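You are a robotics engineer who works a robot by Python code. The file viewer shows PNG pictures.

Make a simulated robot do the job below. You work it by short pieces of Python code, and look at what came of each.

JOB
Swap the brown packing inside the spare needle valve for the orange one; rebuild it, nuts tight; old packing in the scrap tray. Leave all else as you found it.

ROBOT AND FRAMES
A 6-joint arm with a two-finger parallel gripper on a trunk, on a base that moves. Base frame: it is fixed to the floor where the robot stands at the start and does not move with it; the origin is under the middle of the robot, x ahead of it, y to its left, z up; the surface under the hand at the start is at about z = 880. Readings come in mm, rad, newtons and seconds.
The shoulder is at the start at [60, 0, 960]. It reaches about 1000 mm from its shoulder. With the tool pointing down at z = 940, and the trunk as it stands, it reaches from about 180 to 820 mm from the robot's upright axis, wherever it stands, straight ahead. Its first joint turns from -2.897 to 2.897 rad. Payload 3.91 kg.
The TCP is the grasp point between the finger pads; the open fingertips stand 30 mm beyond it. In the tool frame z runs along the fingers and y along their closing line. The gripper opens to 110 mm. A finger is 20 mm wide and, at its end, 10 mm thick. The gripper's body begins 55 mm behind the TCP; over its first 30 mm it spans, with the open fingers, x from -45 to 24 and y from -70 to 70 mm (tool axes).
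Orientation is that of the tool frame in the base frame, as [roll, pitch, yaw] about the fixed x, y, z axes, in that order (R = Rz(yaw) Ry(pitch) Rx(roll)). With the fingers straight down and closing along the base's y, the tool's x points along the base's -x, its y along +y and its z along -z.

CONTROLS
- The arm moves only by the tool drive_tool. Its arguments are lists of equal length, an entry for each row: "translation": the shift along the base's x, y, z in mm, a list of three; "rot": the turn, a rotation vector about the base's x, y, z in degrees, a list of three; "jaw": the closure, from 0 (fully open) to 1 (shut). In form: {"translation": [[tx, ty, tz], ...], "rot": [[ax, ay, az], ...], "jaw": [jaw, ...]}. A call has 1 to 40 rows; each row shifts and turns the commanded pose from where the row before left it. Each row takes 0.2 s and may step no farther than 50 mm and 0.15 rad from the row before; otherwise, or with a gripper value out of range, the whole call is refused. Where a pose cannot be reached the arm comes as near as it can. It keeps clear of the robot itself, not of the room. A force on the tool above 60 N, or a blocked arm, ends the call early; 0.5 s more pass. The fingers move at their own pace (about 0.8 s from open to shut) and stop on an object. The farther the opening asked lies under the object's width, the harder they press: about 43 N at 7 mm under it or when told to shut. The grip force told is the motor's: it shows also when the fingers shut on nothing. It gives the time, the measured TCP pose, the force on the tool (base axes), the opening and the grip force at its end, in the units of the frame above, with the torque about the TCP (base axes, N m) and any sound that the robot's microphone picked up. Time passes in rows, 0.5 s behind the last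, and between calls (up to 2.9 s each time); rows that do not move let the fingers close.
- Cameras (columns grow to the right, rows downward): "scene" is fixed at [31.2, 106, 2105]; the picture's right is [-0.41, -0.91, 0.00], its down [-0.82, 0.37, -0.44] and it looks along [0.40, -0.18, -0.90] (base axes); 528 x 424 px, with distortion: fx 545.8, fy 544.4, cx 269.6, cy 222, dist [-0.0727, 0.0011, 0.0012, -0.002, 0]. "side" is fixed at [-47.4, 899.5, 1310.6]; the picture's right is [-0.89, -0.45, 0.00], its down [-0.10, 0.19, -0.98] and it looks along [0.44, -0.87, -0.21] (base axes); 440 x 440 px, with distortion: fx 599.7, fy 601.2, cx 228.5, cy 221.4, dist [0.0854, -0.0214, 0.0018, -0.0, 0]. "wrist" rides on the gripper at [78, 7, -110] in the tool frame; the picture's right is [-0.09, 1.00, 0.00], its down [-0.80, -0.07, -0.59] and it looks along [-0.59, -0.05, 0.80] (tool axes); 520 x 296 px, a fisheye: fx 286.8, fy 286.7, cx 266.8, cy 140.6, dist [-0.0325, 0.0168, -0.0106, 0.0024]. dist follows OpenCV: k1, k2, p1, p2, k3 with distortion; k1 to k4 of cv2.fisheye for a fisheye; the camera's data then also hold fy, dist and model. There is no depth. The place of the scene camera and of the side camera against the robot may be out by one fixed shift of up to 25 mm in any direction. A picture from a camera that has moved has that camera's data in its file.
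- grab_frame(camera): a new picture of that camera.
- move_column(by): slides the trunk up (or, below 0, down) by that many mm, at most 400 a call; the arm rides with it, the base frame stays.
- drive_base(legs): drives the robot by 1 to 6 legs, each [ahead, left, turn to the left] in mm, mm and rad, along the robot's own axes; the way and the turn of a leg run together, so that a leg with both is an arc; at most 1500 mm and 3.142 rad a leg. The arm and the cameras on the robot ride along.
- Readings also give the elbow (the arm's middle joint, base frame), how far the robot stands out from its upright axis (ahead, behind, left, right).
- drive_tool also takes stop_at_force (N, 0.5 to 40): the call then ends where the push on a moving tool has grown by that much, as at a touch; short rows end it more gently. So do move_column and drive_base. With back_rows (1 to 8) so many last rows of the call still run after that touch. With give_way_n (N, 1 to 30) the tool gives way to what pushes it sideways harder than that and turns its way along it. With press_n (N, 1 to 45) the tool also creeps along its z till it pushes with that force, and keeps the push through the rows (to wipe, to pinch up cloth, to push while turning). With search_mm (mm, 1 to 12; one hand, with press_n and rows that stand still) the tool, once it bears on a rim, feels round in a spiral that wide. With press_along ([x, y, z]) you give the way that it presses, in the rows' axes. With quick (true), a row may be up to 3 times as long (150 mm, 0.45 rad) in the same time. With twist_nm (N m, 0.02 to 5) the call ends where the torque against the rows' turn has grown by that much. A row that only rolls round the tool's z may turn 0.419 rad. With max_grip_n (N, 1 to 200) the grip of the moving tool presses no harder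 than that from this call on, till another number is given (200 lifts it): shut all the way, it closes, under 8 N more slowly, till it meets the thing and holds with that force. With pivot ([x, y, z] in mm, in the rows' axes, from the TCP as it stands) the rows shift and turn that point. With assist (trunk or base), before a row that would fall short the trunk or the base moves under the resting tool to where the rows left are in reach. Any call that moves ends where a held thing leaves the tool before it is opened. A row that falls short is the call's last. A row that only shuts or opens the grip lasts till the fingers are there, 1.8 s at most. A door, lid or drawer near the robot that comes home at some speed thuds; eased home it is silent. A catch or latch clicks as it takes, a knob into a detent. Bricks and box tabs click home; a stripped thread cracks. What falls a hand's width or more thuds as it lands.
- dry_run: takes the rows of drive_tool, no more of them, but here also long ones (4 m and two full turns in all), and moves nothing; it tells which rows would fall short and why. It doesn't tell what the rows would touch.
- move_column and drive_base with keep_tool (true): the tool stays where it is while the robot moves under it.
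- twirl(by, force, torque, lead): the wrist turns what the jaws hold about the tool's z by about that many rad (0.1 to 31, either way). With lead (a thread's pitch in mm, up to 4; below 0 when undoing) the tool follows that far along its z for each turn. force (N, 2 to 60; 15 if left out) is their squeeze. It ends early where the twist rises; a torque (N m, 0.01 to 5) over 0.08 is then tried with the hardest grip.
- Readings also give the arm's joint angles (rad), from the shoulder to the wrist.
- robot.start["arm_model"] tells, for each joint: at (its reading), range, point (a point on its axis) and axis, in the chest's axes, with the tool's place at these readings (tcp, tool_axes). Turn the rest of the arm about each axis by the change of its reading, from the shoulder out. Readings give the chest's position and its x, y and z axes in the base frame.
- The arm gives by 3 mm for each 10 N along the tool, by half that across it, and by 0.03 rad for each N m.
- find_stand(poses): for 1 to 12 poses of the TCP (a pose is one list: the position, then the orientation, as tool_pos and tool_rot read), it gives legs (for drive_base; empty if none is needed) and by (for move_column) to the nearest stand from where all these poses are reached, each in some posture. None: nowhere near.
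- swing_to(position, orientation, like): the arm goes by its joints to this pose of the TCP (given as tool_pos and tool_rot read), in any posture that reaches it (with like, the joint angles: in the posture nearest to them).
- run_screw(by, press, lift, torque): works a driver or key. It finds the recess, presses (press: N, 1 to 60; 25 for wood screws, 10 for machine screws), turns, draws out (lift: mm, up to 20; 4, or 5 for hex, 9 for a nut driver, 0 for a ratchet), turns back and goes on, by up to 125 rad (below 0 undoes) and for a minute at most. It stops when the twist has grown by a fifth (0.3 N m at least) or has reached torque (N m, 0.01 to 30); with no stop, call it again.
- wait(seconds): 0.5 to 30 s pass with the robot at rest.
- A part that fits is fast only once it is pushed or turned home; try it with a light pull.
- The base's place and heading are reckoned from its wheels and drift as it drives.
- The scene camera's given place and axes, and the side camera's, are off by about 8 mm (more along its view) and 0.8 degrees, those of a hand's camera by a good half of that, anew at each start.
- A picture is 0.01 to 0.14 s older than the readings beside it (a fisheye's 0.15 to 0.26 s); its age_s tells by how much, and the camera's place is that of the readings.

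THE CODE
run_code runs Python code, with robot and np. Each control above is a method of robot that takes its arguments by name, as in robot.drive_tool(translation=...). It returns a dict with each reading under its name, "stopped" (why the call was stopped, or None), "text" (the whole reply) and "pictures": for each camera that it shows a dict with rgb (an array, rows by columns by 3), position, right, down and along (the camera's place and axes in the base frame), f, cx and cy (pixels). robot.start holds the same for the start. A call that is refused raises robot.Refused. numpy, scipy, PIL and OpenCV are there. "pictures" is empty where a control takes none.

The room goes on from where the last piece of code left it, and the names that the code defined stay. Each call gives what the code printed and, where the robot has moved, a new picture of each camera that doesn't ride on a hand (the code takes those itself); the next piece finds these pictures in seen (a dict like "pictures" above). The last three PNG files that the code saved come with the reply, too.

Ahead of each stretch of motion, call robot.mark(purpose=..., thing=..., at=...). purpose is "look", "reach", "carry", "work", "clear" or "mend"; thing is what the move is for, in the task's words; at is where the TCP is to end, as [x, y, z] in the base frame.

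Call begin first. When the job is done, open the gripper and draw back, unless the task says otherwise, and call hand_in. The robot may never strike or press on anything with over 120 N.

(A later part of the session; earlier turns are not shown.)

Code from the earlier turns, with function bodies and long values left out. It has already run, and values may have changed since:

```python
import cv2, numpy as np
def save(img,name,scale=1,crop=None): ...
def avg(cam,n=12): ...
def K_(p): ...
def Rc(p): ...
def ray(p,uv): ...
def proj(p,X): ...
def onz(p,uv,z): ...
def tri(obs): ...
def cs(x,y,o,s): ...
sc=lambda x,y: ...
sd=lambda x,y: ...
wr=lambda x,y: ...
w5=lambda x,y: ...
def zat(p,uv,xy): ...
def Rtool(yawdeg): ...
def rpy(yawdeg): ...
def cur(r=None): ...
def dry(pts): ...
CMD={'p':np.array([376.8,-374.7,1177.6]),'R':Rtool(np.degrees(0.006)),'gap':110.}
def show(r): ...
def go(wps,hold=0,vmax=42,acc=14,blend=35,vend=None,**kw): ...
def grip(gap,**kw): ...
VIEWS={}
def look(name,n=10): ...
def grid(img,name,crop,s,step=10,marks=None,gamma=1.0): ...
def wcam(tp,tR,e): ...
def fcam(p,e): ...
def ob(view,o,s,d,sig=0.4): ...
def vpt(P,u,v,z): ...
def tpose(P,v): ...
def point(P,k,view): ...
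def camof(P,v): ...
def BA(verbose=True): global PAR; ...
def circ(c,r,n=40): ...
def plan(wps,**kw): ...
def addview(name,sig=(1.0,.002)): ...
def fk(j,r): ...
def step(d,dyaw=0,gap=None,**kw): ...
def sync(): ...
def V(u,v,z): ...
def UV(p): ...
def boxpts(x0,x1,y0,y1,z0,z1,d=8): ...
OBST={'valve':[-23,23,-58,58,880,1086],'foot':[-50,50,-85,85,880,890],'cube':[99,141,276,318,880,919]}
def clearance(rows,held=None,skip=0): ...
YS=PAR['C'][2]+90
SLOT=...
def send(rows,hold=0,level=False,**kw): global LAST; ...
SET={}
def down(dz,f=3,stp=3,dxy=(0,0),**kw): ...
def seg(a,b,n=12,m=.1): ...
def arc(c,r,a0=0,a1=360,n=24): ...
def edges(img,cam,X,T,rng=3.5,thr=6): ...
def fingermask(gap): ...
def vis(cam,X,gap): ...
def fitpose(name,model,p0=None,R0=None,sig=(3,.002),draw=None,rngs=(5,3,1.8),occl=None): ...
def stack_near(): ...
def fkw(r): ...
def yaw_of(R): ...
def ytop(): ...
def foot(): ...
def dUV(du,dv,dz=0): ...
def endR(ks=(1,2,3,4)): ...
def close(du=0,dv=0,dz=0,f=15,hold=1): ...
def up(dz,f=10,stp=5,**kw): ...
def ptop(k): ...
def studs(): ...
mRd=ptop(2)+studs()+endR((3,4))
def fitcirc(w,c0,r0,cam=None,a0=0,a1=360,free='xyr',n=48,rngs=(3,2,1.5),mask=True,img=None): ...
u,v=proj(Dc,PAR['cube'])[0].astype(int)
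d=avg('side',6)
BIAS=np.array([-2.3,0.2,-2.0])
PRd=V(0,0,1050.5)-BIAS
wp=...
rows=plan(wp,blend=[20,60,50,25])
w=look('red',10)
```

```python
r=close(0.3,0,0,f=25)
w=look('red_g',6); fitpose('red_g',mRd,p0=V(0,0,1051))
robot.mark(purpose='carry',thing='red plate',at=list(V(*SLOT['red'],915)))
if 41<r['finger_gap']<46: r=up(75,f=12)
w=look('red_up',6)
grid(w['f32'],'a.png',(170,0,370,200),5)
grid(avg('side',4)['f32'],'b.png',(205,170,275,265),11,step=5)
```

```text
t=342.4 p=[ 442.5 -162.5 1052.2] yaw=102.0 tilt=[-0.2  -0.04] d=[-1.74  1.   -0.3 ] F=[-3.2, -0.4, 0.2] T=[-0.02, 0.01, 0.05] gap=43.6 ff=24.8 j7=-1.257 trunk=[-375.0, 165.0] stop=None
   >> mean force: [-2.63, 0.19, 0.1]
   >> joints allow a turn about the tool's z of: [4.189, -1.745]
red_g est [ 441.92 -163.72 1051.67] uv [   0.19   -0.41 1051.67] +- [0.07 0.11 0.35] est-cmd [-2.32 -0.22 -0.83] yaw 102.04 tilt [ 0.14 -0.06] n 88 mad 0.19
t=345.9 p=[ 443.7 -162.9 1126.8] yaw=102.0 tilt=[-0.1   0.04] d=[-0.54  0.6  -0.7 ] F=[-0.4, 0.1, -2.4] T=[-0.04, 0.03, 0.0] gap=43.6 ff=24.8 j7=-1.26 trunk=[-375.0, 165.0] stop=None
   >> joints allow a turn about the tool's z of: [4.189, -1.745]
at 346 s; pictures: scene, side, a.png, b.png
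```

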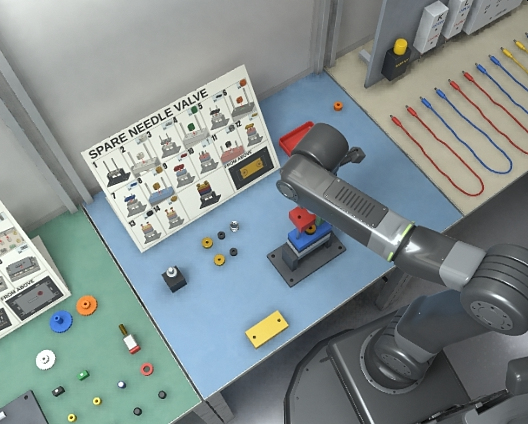

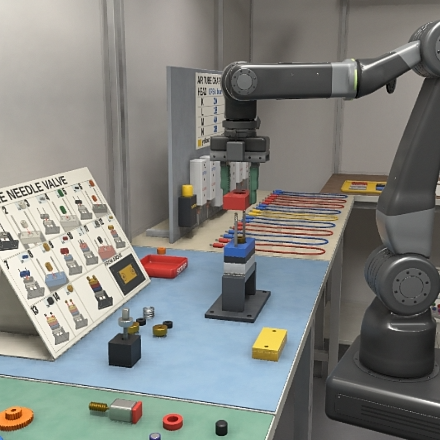

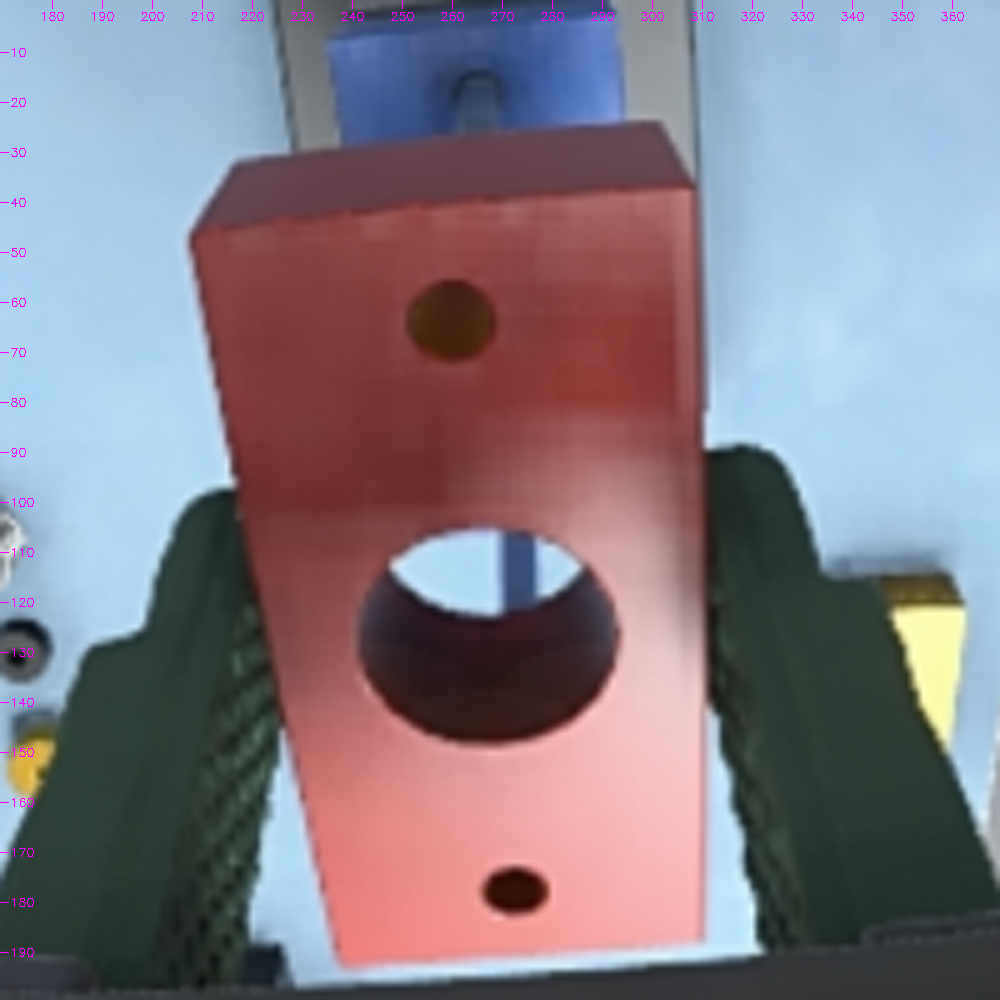

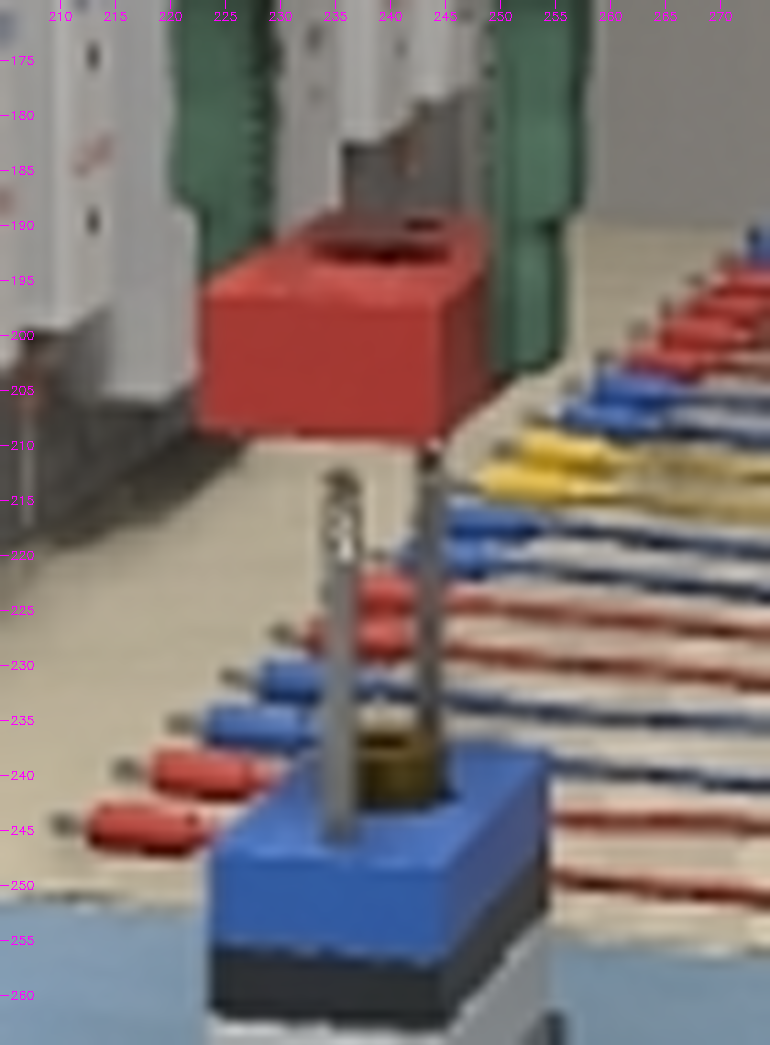

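```python
s=SLOT['red']
HP=boxpts(-44,44,-22,22,10,37)
OBST['yellow']=[-122,-78,146,234,880,901]
wp=[(CMD['p']+[0,0,22],None,None),(V(-22,145,1145),None,None),(V(s[0],s[1],1020),None,None),(V(s[0],s[1],923),None,None)]
rows=plan(wp,blend=[12,60,60],acc=12); clearance(rows,held=HP)
go(wp,blend=[12,60,60],acc=12)
r=down(14,f=4)
w=look('red_set',6)
grid(w['f32'],'a.png',(170,0,370,200),4)
grid(avg('scene',4)['f32'],'c.png',(275,195,345,265),12,step=5)
```

```text
clr ('body', 'valve') [104, 118, 117, 116, 115, 110, 96, 60, 29, 23, 24, 24, 24]
  clr ('fing', 'valve') [12, 26, 25, 24, 22, 44, 63, 75, 84, 87, 88, 88, 88]
  clr ('fing', 'yellow') [229, 237, 225, 215, 207, 185, 152, 115, 78, 43, 26, 25, 25]
rows 13
t=349.0 p=[373.5  18.7 924.4] yaw=102.0 tilt=[-0.09 -0.02] d=[0.08 2.21 1.4 ] F=[-0.3, 0.4, -2.6] T=[0.06, -0.01, -0.02] gap=43.6 ff=25.3 j7=-0.724 trunk=[-375.0, 165.0] stop=None
   >> joints allow a turn about the tool's z of: [3.665, -2.269]
t=350.4 p=[372.6  16.8 915.2] yaw=102.0 tilt=[-0.07 -0.13] d=[-0.82  0.31  6.2 ] F=[0.3, -1.7, -2.1] T=[-0.06, 0.01, 0.01] gap=43.6 ff=24.9 j7=-0.726 trunk=[-375.0, 165.0] stop=stopped in row 5: the force on the tool changed by as much as was asked; the commanded pose now lies on the row's line, as far along as the tool got
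   >> joints allow a turn about the tool's z of: [3.665, -2.269]
   >> stopped in row 5: the force on the tool changed by as much as was asked; the commanded pose now lies on the row's line, as far along as the tool got
at 350 s; pictures: scene, side, a.png, c.png
```

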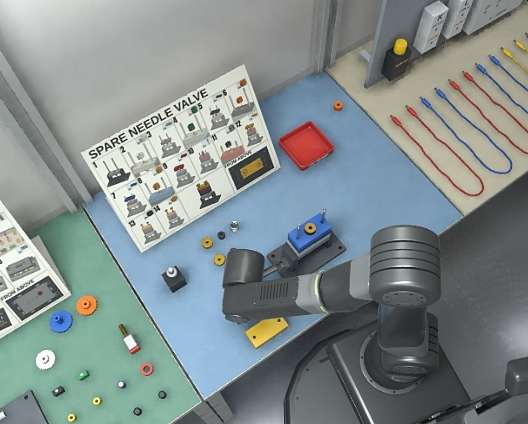

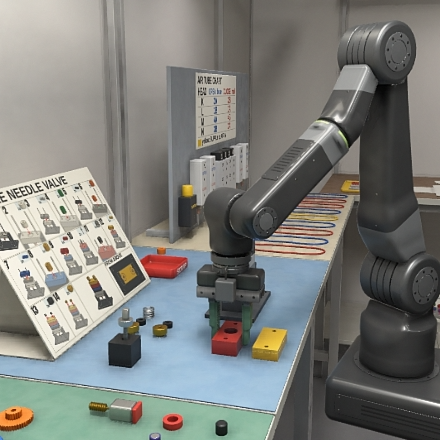

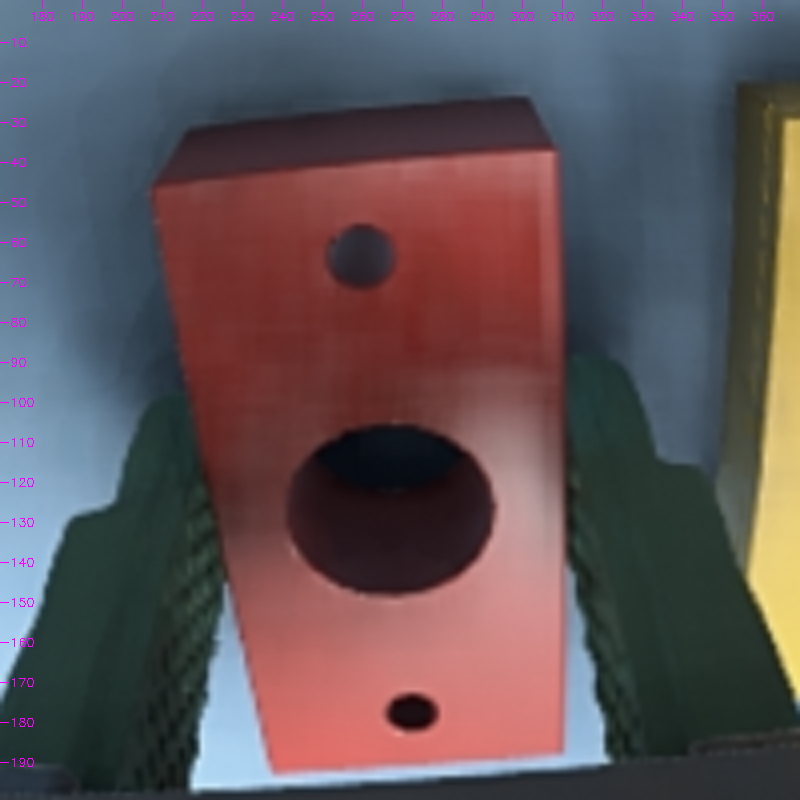

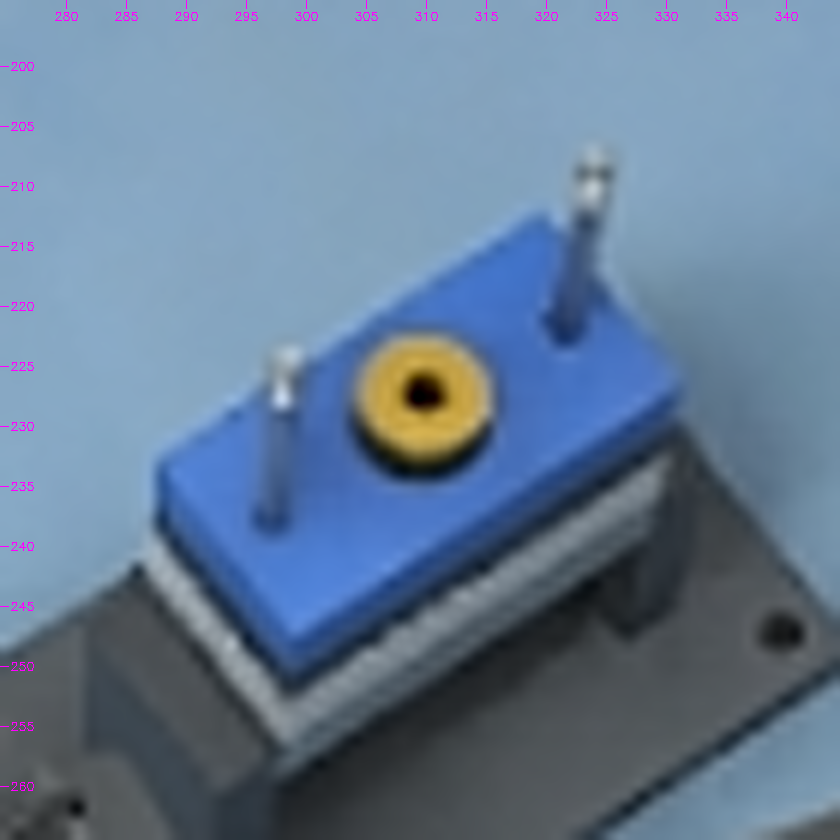

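```python
SET['red']=(CMD['p'].copy(),YS)
robot.mark(purpose='clear',thing='red plate',at=list(CMD['p']+[0,0,40]))
grip(56)
OBST['red']=[-52,-8,146,234,880,906]
BIAS=np.array([-2.6,0.,-1.2])
PB=V(0,0,1050.5)-BIAS
wp=[(V(-30,190,985),None,56),(V(-30,182,1060),None,35),(V(-15,85,1165),None,None),(PB+[0,0,95],None,None),(PB,None,None)]
rows=plan(wp,blend=[30,60,50,25]); clearance(rows); print(rows[:,4])
robot.mark(purpose='reach',thing='brass bush',at=list(PB))
go(wp,blend=[30,60,50,25],hold=2)
w=look('bush',10)
mB=ptop(3)+studs()+endR((4,5))
fitpose('bush',mB,p0=CMD['p']+BIAS,draw=('a.png',(190,0,350,200),5))
grid(w['f32'],'b.png',(225,70,310,150),11,step=5)
```

```text
t=351.2 p=[373.1  18.9 914.7] yaw=102.0 tilt=[-0.07 -0.13] d=[-0.32  2.41 -0.5 ] F=[-0.1, 0.6, 0.3] T=[0.02, 0.0, -0.01] gap=55.6 ff=0.1 j7=-0.726 trunk=[-375.0, 165.0] stop=None
   >> mean force: [0.25, -0.26, 0.23]
   >> joints allow a turn about the tool's z of: [3.665, -2.269]
  clr ('body', 'valve') [24, 24, 23, 38, 71, 92, 102, 119, 126, 117, 81, 47, 27, 20]
  clr ('fing', 'valve') [122, 122, 121, 117, 104, 80, 54, 40, 41, 32, 0, 0, 0, 0]
  clr ('fing', 'yellow') [9, 19, 56, 95, 133, 166, 197, 226, 245, 254, 233, 208, 194, 189]
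  clr ('fing', 'red') [5, 13, 48, 88, 126, 159, 189, 219, 236, 245, 223, 197, 183, 178]
[56. 56. 35. 35. 35. 35. 35. 35. 35. 35. 35. 35. 35. 35.]
rows 14
t=354.7 p=[ 443.4 -161.7 1052.2] yaw=101.9 tilt=[-0.13 -0.09] d=[-0.84  1.66  0.5 ] F=[0.2, -0.6, 0.7] T=[0.01, -0.03, -0.01] gap=34.8 ff=0.0 j7=-1.257 trunk=[-375.0, 165.0] stop=None
   >> mean force: [0.11, -0.38, -0.06]
   >> joints allow a turn about the tool's z of: [4.189, -1.745]
bush est [ 443.56 -163.82 1051.63] uv [   1.78   -0.84 1051.63] +- [0.1  0.09 0.16] est-cmd [-0.68 -0.46 -0.07] yaw 101.93 tilt [-0.25 -0.01] n 101 mad 0.13
at 355 s; pictures: scene, side, a.png, b.png
```

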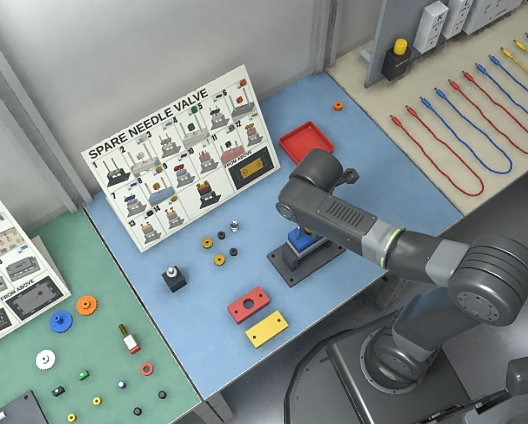

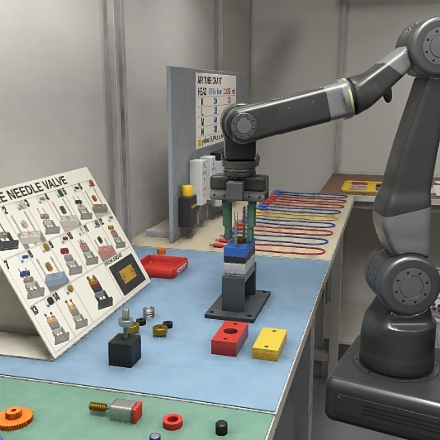

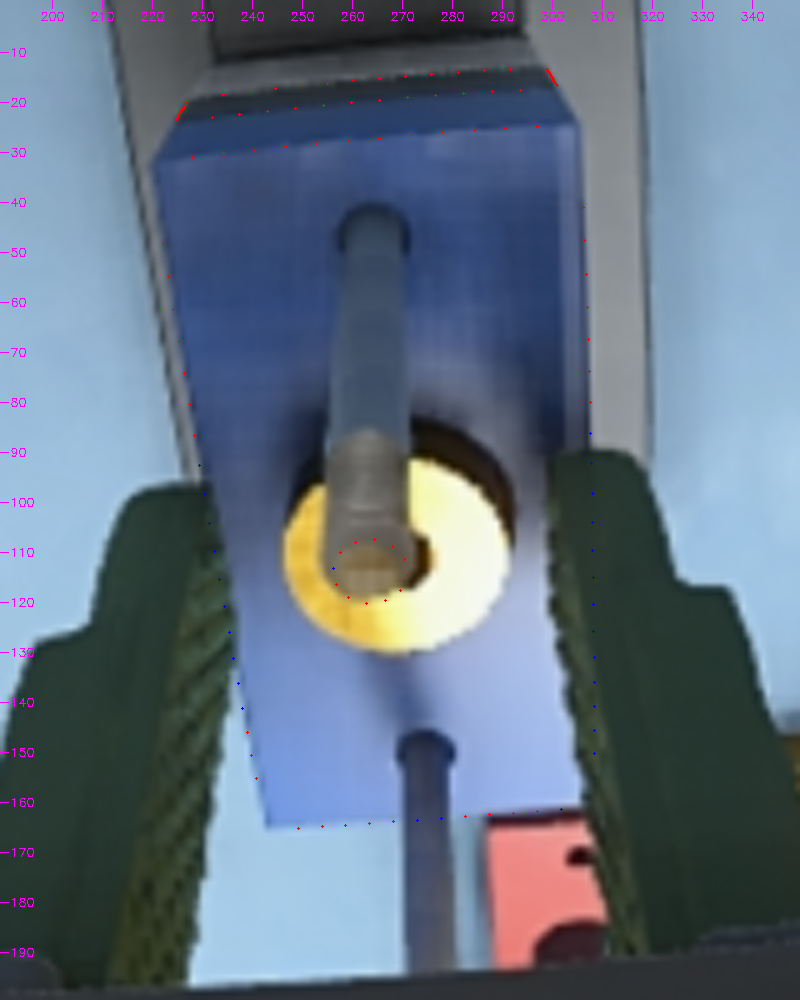

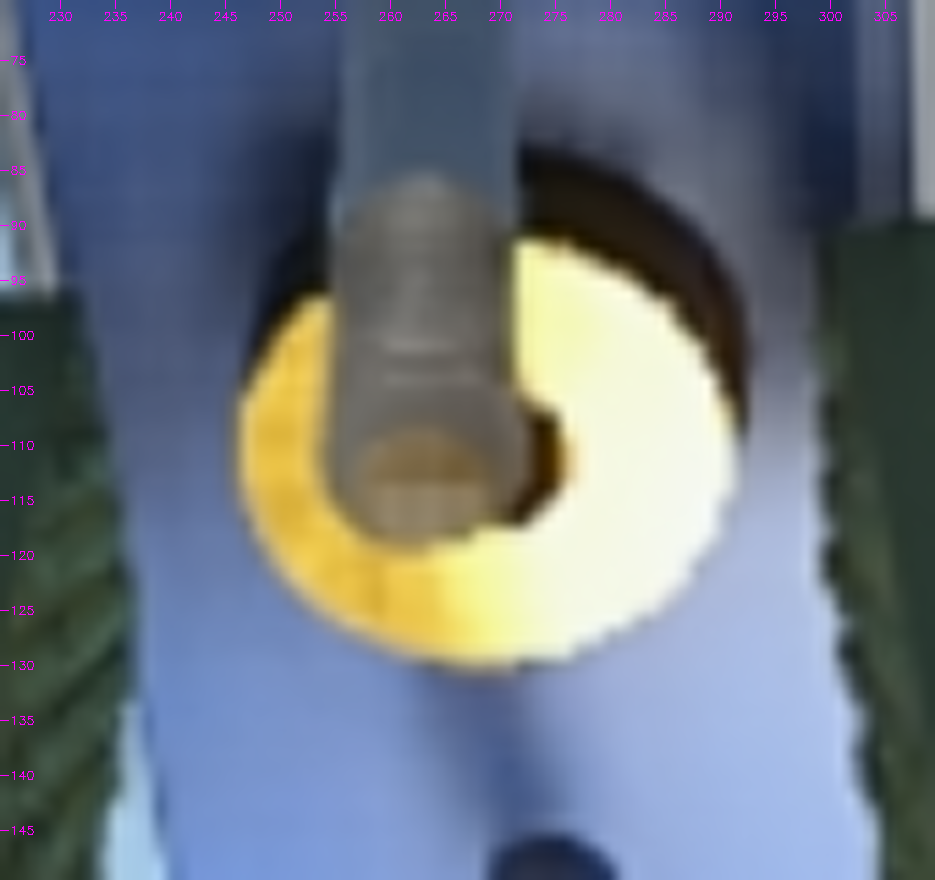

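```python
w=VIEWS['bush']
zb=zat(w['cam'],(268.7,110.7),V(0,0,0)); print(zb)
a=fitcirc(w,V(0.6,0,zb),12,a0=-50,a1=250)
off=UV(a[:3])-UV(w['est'][0]); print(off)
down(3.4,f=6,stp=3.4,dxy=dUV(off[0]*.7,0.4)[:2])
r=close(f=20,hold=2)
w=look('bush_g',8); fitpose('bush_g',mB,p0=V(0.5,0,1048.3))
robot.mark(purpose='carry',thing='brass bush',at=list(V(*SLOT['bush'],920)))
if 20<r['finger_gap']<27: r=up(30,f=8,stp=5,hold=1)
w2=look('bush_up',8)
grid(w['f32'],'a.png',(200,10,340,160),5)
grid(w2['f32'],'b.png',(200,10,340,160),6)
grid(avg('side',4)['f32'],'c.png',(215,200,265,255),16,step=5)
```

```text
1022.9343492403048
  circ uv [   0.75    0.33 1022.93] dia 24.13 n 47 mad 0.06
[ -1.03   1.17 -28.7 ]
t=355.3 p=[ 442.6 -160.9 1048.2] yaw=101.9 tilt=[-0.02 -0.06] d=[-0.86  2.22 -0.1 ] F=[-0.4, 0.3, -1.2] T=[0.03, 0.0, 0.02] gap=34.8 ff=0.0 j7=-1.253 trunk=[-375.0, 165.0] stop=None
   >> joints allow a turn about the tool's z of: [4.189, -1.745]
t=357.0 p=[ 442.4 -161.4 1048. ] yaw=101.9 tilt=[-0.02 -0.06] d=[-1.06  1.72 -0.3 ] F=[0.1, 0.0, 0.6] T=[0.0, 0.0, -0.01] gap=23.2 ff=20.5 j7=-1.253 trunk=[-375.0, 165.0] stop=None
   >> mean force: [0.07, -0.1, 0.06]
   >> joints allow a turn about the tool's z of: [4.189, -1.745]
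bush_g est [ 442.42 -163.01 1048.28] uv [   0.83    0.19 1048.28] +- [0.09 0.08 0.17] est-cmd [-1.04  0.11 -0.02] yaw 101.90 tilt [-0.12 -0.15] n 91 mad 0.12
t=358.6 p=[ 444.5 -165.6 1079.6] yaw=101.9 tilt=[-0.02 -0.06] d=[ 1.04 -2.48  1.3 ] F=[-0.4, 0.8, -0.8] T=[0.01, 0.04, -0.02] gap=23.2 ff=20.9 j7=-1.258 trunk=[-375.0, 165.0] stop=None
   >> joints allow a turn about the tool's z of: [4.189, -1.745]
at 359 s; pictures: scene, side, a.png, b.png, c.png
```

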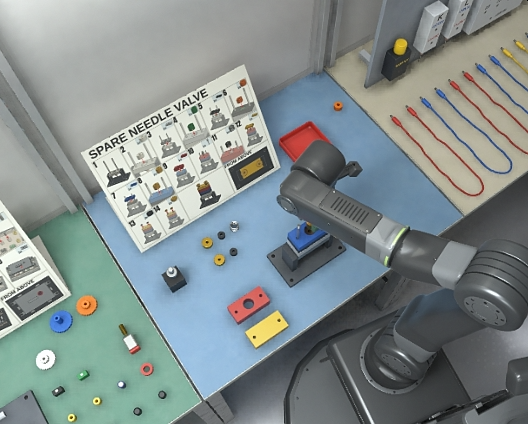

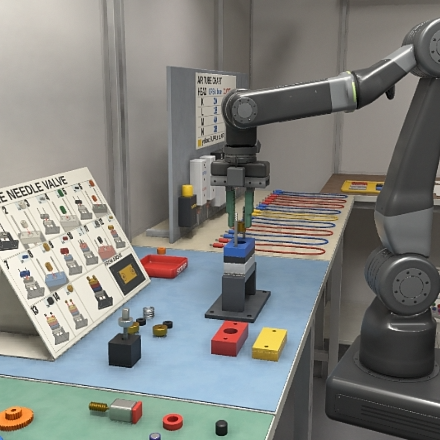

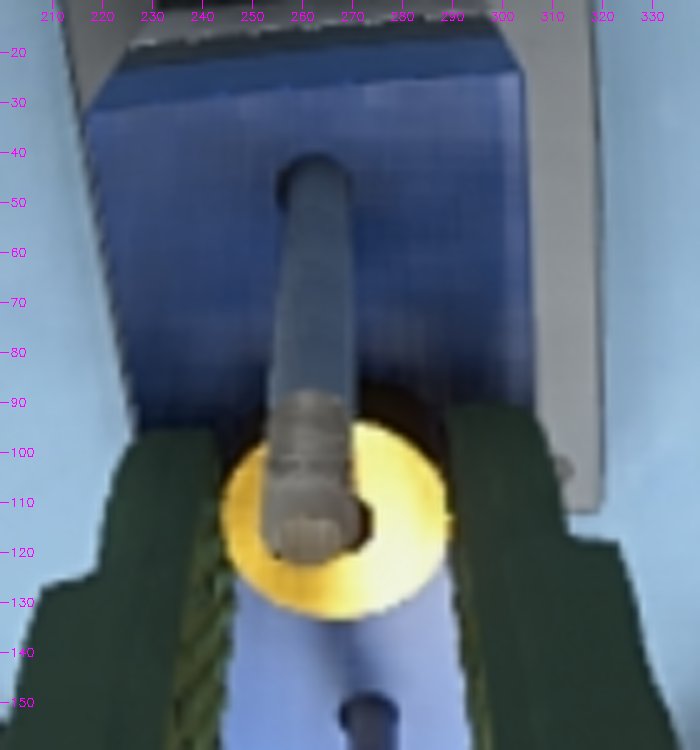

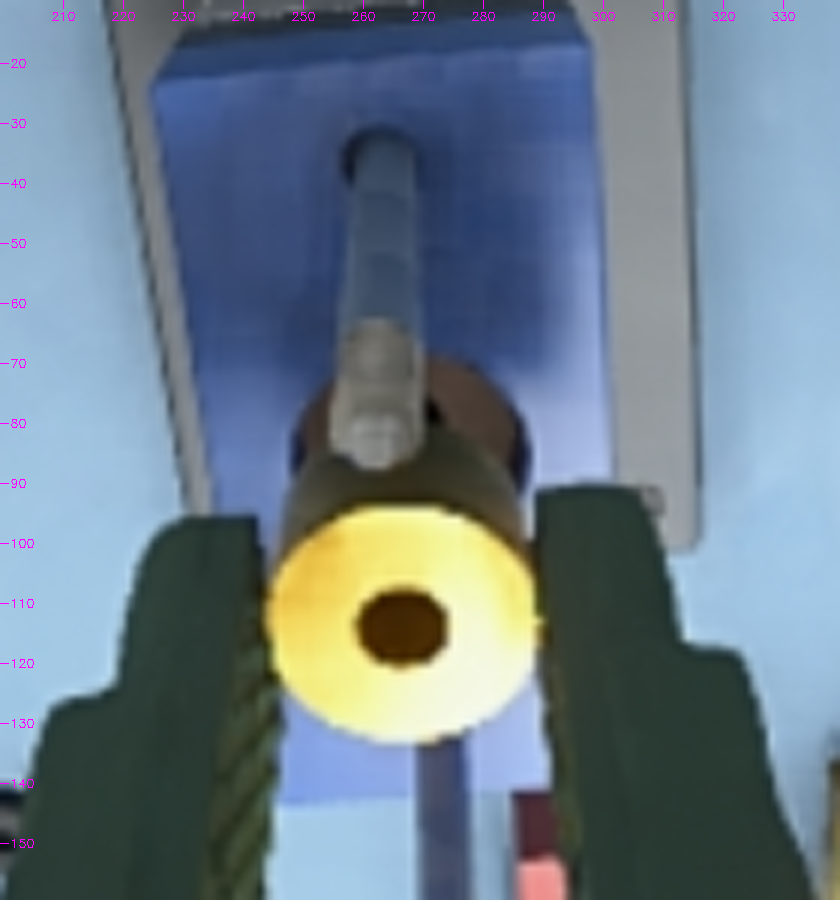

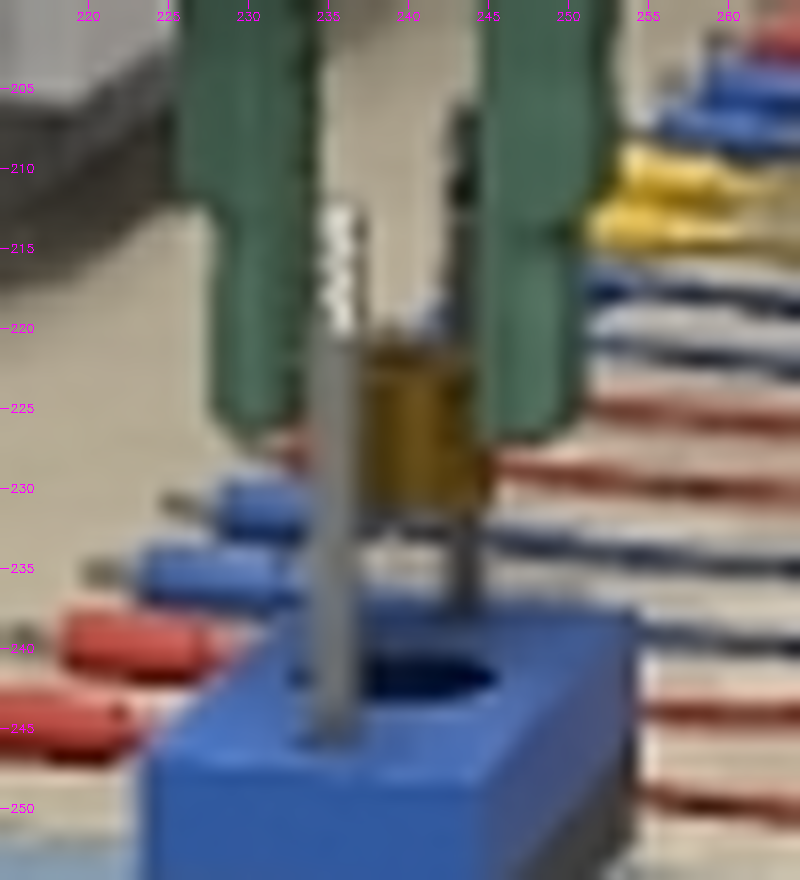

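```python
s=SLOT['bush']
HS=boxpts(-12,12,-12,12,23,43)
wp=[(CMD['p']+[0,0,62],None,None),(V(80,70,1135),None,None),(V(s[0],s[1],1030),None,None),(V(s[0],s[1],931),None,None)]
rows=plan(wp,blend=[18,60,60],acc=12); clearance(rows,held=HS); print(UV(rows[:5,:3]))
go(wp,blend=[18,60,60],acc=12)
r=down(18,f=3,stp=3)
w=look('bush_set',6)
grid(w['f32'],'a.png',(150,40,400,185),5)
```

```text
clr ('body', 'valve') [55, 75, 105, 106, 98, 70, 35, 21, 11, 12, 12, 12]
  clr ('fing', 'valve') [0, 0, 7, 9, 26, 41, 52, 61, 65, 66, 66, 66]
[[   1.82   -0.13 1086.53]
 [   1.82   -0.13 1106.5 ]
 [   6.06    3.67 1136.53]
 [  36.21   30.72 1137.97]
 [  65.48   57.79 1129.34]]
rows 12
t=361.8 p=[522.9 -37.6 931.7] yaw=101.9 tilt=[-0.11 -0.2 ] d=[-0.05  1.51  0.7 ] F=[0.1, 0.0, -0.1] T=[0.0, -0.01, 0.01] gap=23.2 ff=21.4 j7=-1.1 trunk=[-375.0, 165.0] stop=None
   >> joints allow a turn about the tool's z of: [4.014, -1.92]
t=363.5 p=[522.5 -38.  918.8] yaw=101.9 tilt=[-0.11 -0.2 ] d=[-0.45  1.11  5.8 ] F=[0.5, -1.3, -0.3] T=[0.01, 0.0, -0.04] gap=23.2 ff=20.8 j7=-1.101 trunk=[-375.0, 165.0] stop=stopped in row 6: the force on the tool changed by as much as was asked; the commanded pose now lies on the row's line, as far along as the tool got
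   >> joints allow a turn about the tool's z of: [4.014, -1.92]
   >> stopped in row 6: the force on the tool changed by as much as was asked; the commanded pose now lies on the row's line, as far along as the tool got
at 363 s; pictures: scene, side, a.png
```

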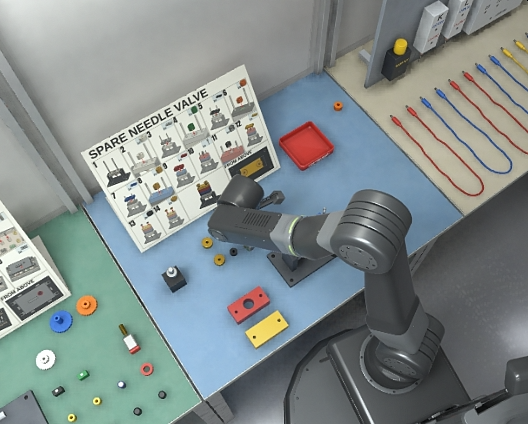

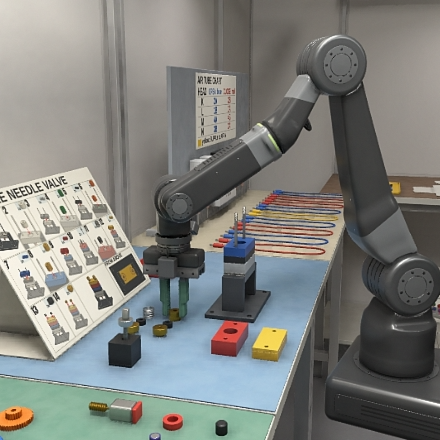

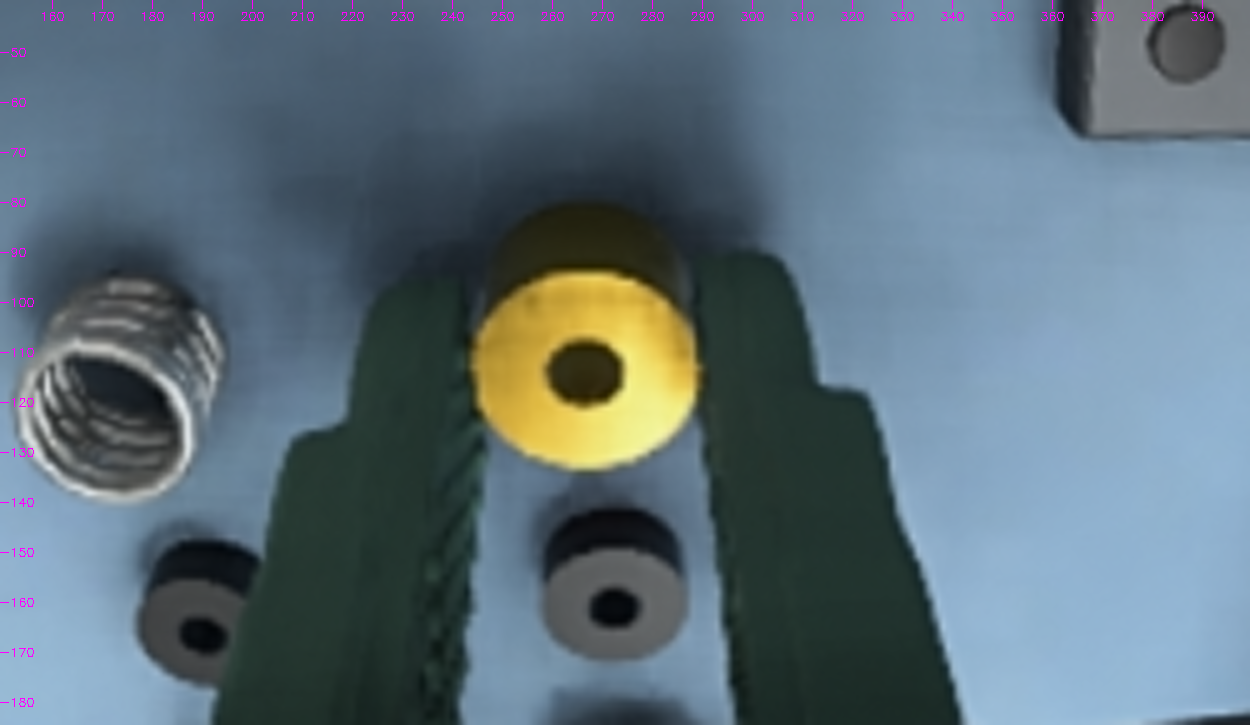

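```python
SET['bush']=(CMD['p'].copy(),YS)
robot.mark(purpose='clear',thing='brass bush',at=list(CMD['p']+[0,0,40]))
grip(35)
BIAS=np.array([-1.8,0.,-1.0])
PB=V(0,0,1035)-BIAS
wp=[(V(106,106,985),None,35),(V(106,104,1070),None,58),(V(50,50,1160),None,None),(PB+[0,0,110],None,None),(PB,None,None)]
rows=plan(wp,blend=[30,60,50,25]); clearance(rows); print(rows[:,4])
robot.mark(purpose='reach',thing='blue plate',at=list(PB))
go(wp,blend=[30,60,50,25],hold=2)
w=look('blue',10)
fitpose('blue',mB,p0=CMD['p']+BIAS,draw=('a.png',(180,0,360,200),5))
grid(avg('side',4)['f32'],'c.png',(205,185,275,270),11,step=5)
```

```text
t=364.2 p=[522.1 -39.  918.7] yaw=101.9 tilt=[-0.11 -0.2 ] d=[-0.85  0.11 -0.1 ] F=[-0.7, 0.5, -0.7] T=[0.02, 0.0, 0.0] gap=35.3 ff=0.0 j7=-1.1 trunk=[-375.0, 165.0] stop=None
   >> mean force: [0.03, -0.33, -0.04]
   >> joints allow a turn about the tool's z of: [4.014, -1.92]
  clr ('body', 'valve') [12, 12, 12, 25, 36, 64, 94, 117, 121, 101, 62, 30, 11, 5]
  clr ('fing', 'valve') [60, 60, 52, 52, 45, 29, 13, 32, 36, 16, 4, 4, 4, 4]
[35. 35. 58. 58. 58. 58. 58. 58. 58. 58. 58. 58. 58. 58.]
rows 14
t=368.1 p=[ 443.  -162.6 1038.1] yaw=101.7 tilt=[0.12 0.14] d=[-0.44  0.76  2.1 ] F=[-0.1, -0.4, 0.0] T=[-0.03, 0.0, 0.01] gap=58.2 ff=0.0 j7=-1.255 trunk=[-375.0, 165.0] stop=None
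   >> mean force: [0.11, -0.07, 0.04]
   >> joints allow a turn about the tool's z of: [4.189, -1.745]
blue est [ 441.98 -164.75 1037.44] uv [   0.05   -1.43 1037.44] +- [0.05 0.12 0.28] est-cmd [-1.46 -1.39  1.44] yaw 102.00 tilt [-0.39 -0.13] n 113 mad 0.16
at 368 s; pictures: scene, side, a.png, c.png
```

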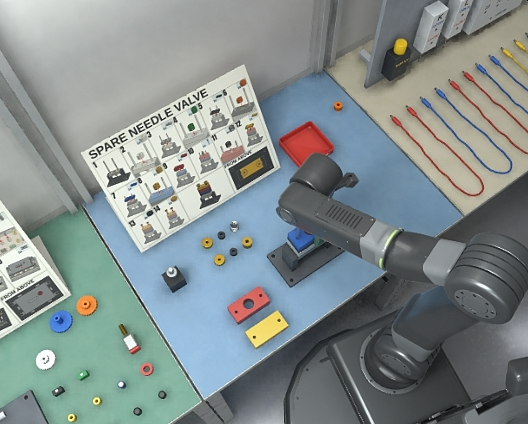

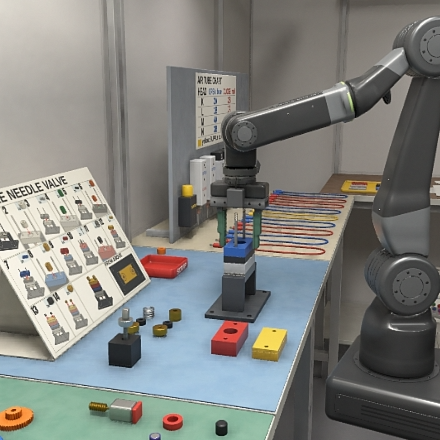

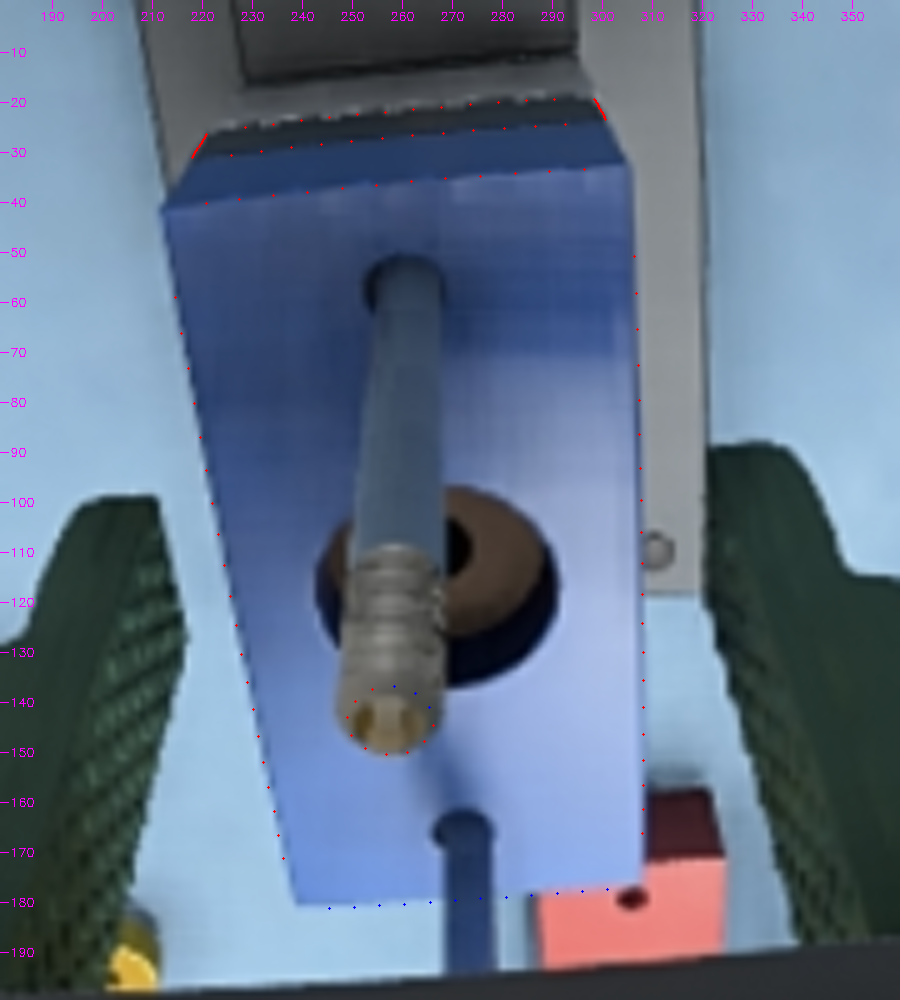

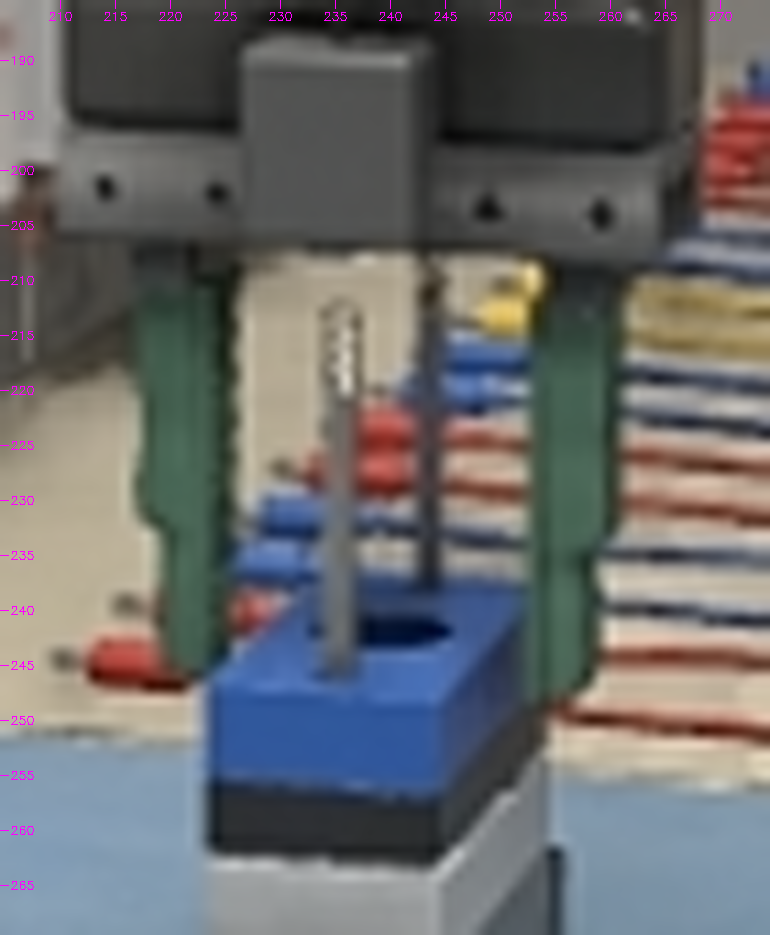

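```python
down(3.3,f=6,stp=3.3,dxy=dUV(0,0.8)[:2])
r=close(f=25)
w=look('blue_g',6); fitpose('blue_g',mB,p0=V(0,0,1034))
robot.mark(purpose='carry',thing='blue plate',at=list(V(*SLOT['blue'],915)))
if 41<r['finger_gap']<46: r=up(93,f=12)
w=look('blue_up',6)
grid(w['f32'],'a.png',(170,0,370,200),5)
grid(avg('side',4)['f32'],'b.png',(205,180,275,275),11,step=5)
```

```text
t=368.7 p=[ 442.8 -162.7 1034.3] yaw=101.7 tilt=[0.01 0.12] d=[-0.48 -0.12  1.6 ] F=[-0.3, -0.3, 0.3] T=[-0.03, 0.02, -0.03] gap=58.2 ff=0.0 j7=-1.257 trunk=[-375.0, 165.0] stop=None
   >> joints allow a turn about the tool's z of: [4.189, -1.745]
t=370.2 p=[ 442.  -163.6 1031.9] yaw=101.7 tilt=[0.01 0.12] d=[-1.28 -1.02 -0.8 ] F=[0.3, -0.6, -0.2] T=[-0.07, -0.06, 0.02] gap=43.3 ff=25.5 j7=-1.255 trunk=[-375.0, 165.0] stop=None
   >> mean force: [-0.42, -0.39, 0.02]
   >> joints allow a turn about the tool's z of: [4.189, -1.745]
blue_g est [ 442.   -163.96 1032.97] uv [   0.23   -0.66 1032.97] +- [0.05 0.09 0.24] est-cmd [-1.28 -1.38  0.27] yaw 102.01 tilt [-0.52  0.07] n 93 mad 0.15
t=374.5 p=[ 443.2 -161.6 1127.5] yaw=101.7 tilt=[0.01 0.12] d=[-0.08  0.98  1.8 ] F=[-1.2, -0.5, -1.4] T=[-0.02, 0.03, -0.03] gap=43.3 ff=25.4 j7=-1.253 trunk=[-375.0, 165.0] stop=None
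   >> joints allow a turn about the tool's z of: [4.189, -1.745]
at 374 s; pictures: scene, side, a.png, b.png
```

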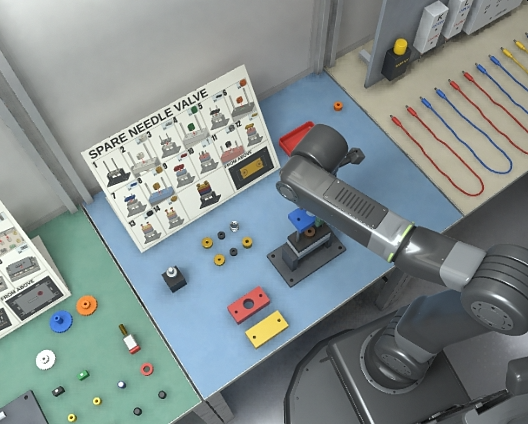

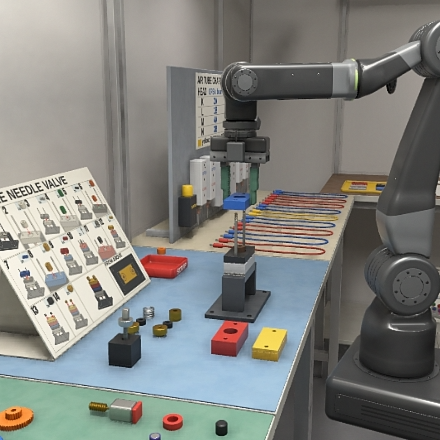

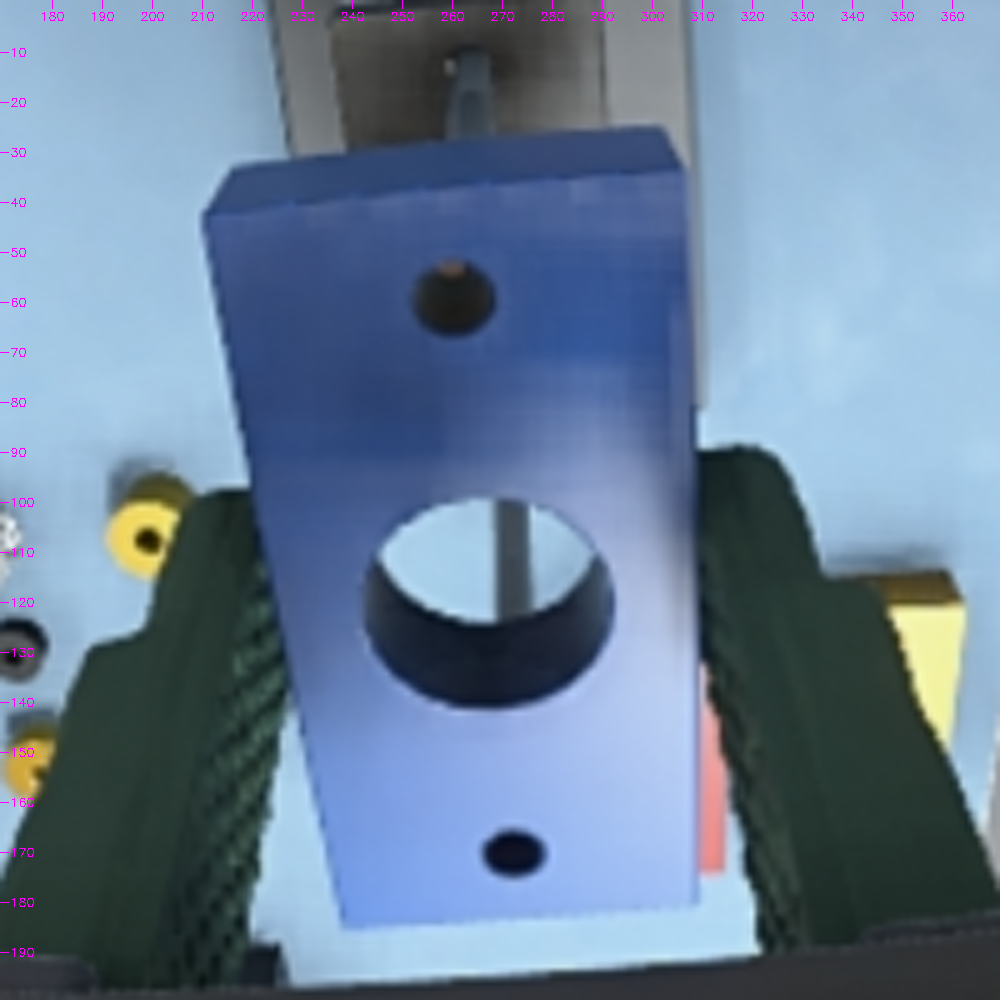

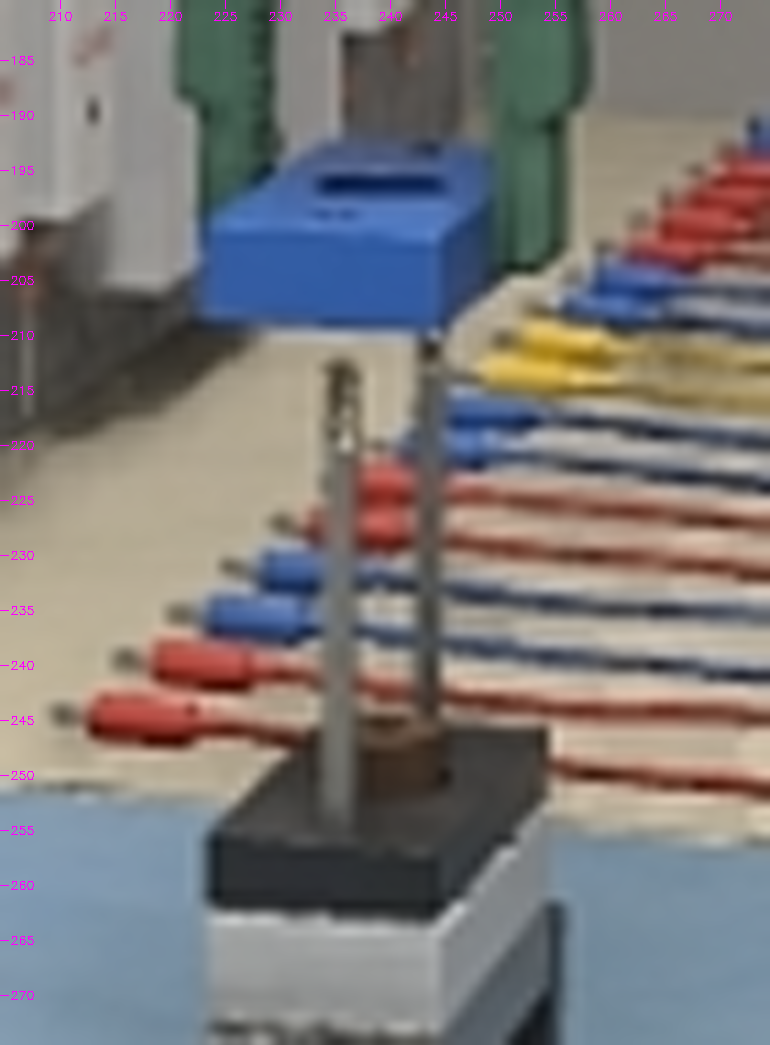

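```python
s=SLOT['blue']
HP=boxpts(-44,44,-22,22,17,37)
OBST['smalls']=[92,173,92,198,880,898]
wp=[(CMD['p']+[0,0,22],None,None),(V(32,145,1145),None,None),(V(s[0],s[1],1020),None,None),(V(s[0],s[1],923),None,None)]
rows=plan(wp,blend=[12,60,60],acc=12); clearance(rows,held=HP)
go(wp,blend=[12,60,60],acc=12)
r=down(14,f=4)
w=look('blue_set',6)
grid(w['f32'],'a.png',(130,0,400,200),4)
grid(avg('scene',4)['f32'],'c.png',(275,195,345,265),12,step=5)
```

```text
clr ('body', 'valve') [102, 116, 115, 115, 115, 110, 96, 60, 29, 23, 23, 23, 23]
  clr ('fing', 'valve') [10, 24, 23, 23, 22, 44, 63, 75, 84, 87, 87, 87, 87]
  clr ('fing', 'red') [215, 224, 213, 204, 198, 178, 145, 109, 73, 39, 26, 25, 25]
  clr ('fing', 'smalls') [215, 225, 220, 217, 211, 189, 155, 119, 82, 48, 31, 29, 29]
rows 13
t=378.0 p=[440.8  31.1 925.3] yaw=101.7 tilt=[0.03 0.01] d=[-1.14  0.3   2.3 ] F=[-0.5, -0.2, -1.5] T=[-0.01, -0.03, 0.03] gap=43.3 ff=26.2 j7=-0.853 trunk=[-375.0, 165.0] stop=None
   >> joints allow a turn about the tool's z of: [3.84, -2.094]
t=379.6 p=[441.8  30.9 914.9] yaw=101.7 tilt=[0.03 0.01] d=[-0.14  0.1   5.9 ] F=[-0.4, 0.0, -0.7] T=[-0.04, -0.02, 0.01] gap=43.3 ff=25.1 j7=-0.852 trunk=[-375.0, 165.0] stop=stopped in row 5: the force on the tool changed by as much as was asked; the commanded pose now lies on the row's line, as far along as the tool got
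   >> joints allow a turn about the tool's z of: [3.84, -2.094]
   >> stopped in row 5: the force on the tool changed by as much as was asked; the commanded pose now lies on the row's line, as far along as the tool got
at 380 s; pictures: scene, side, a.png, c.png
```

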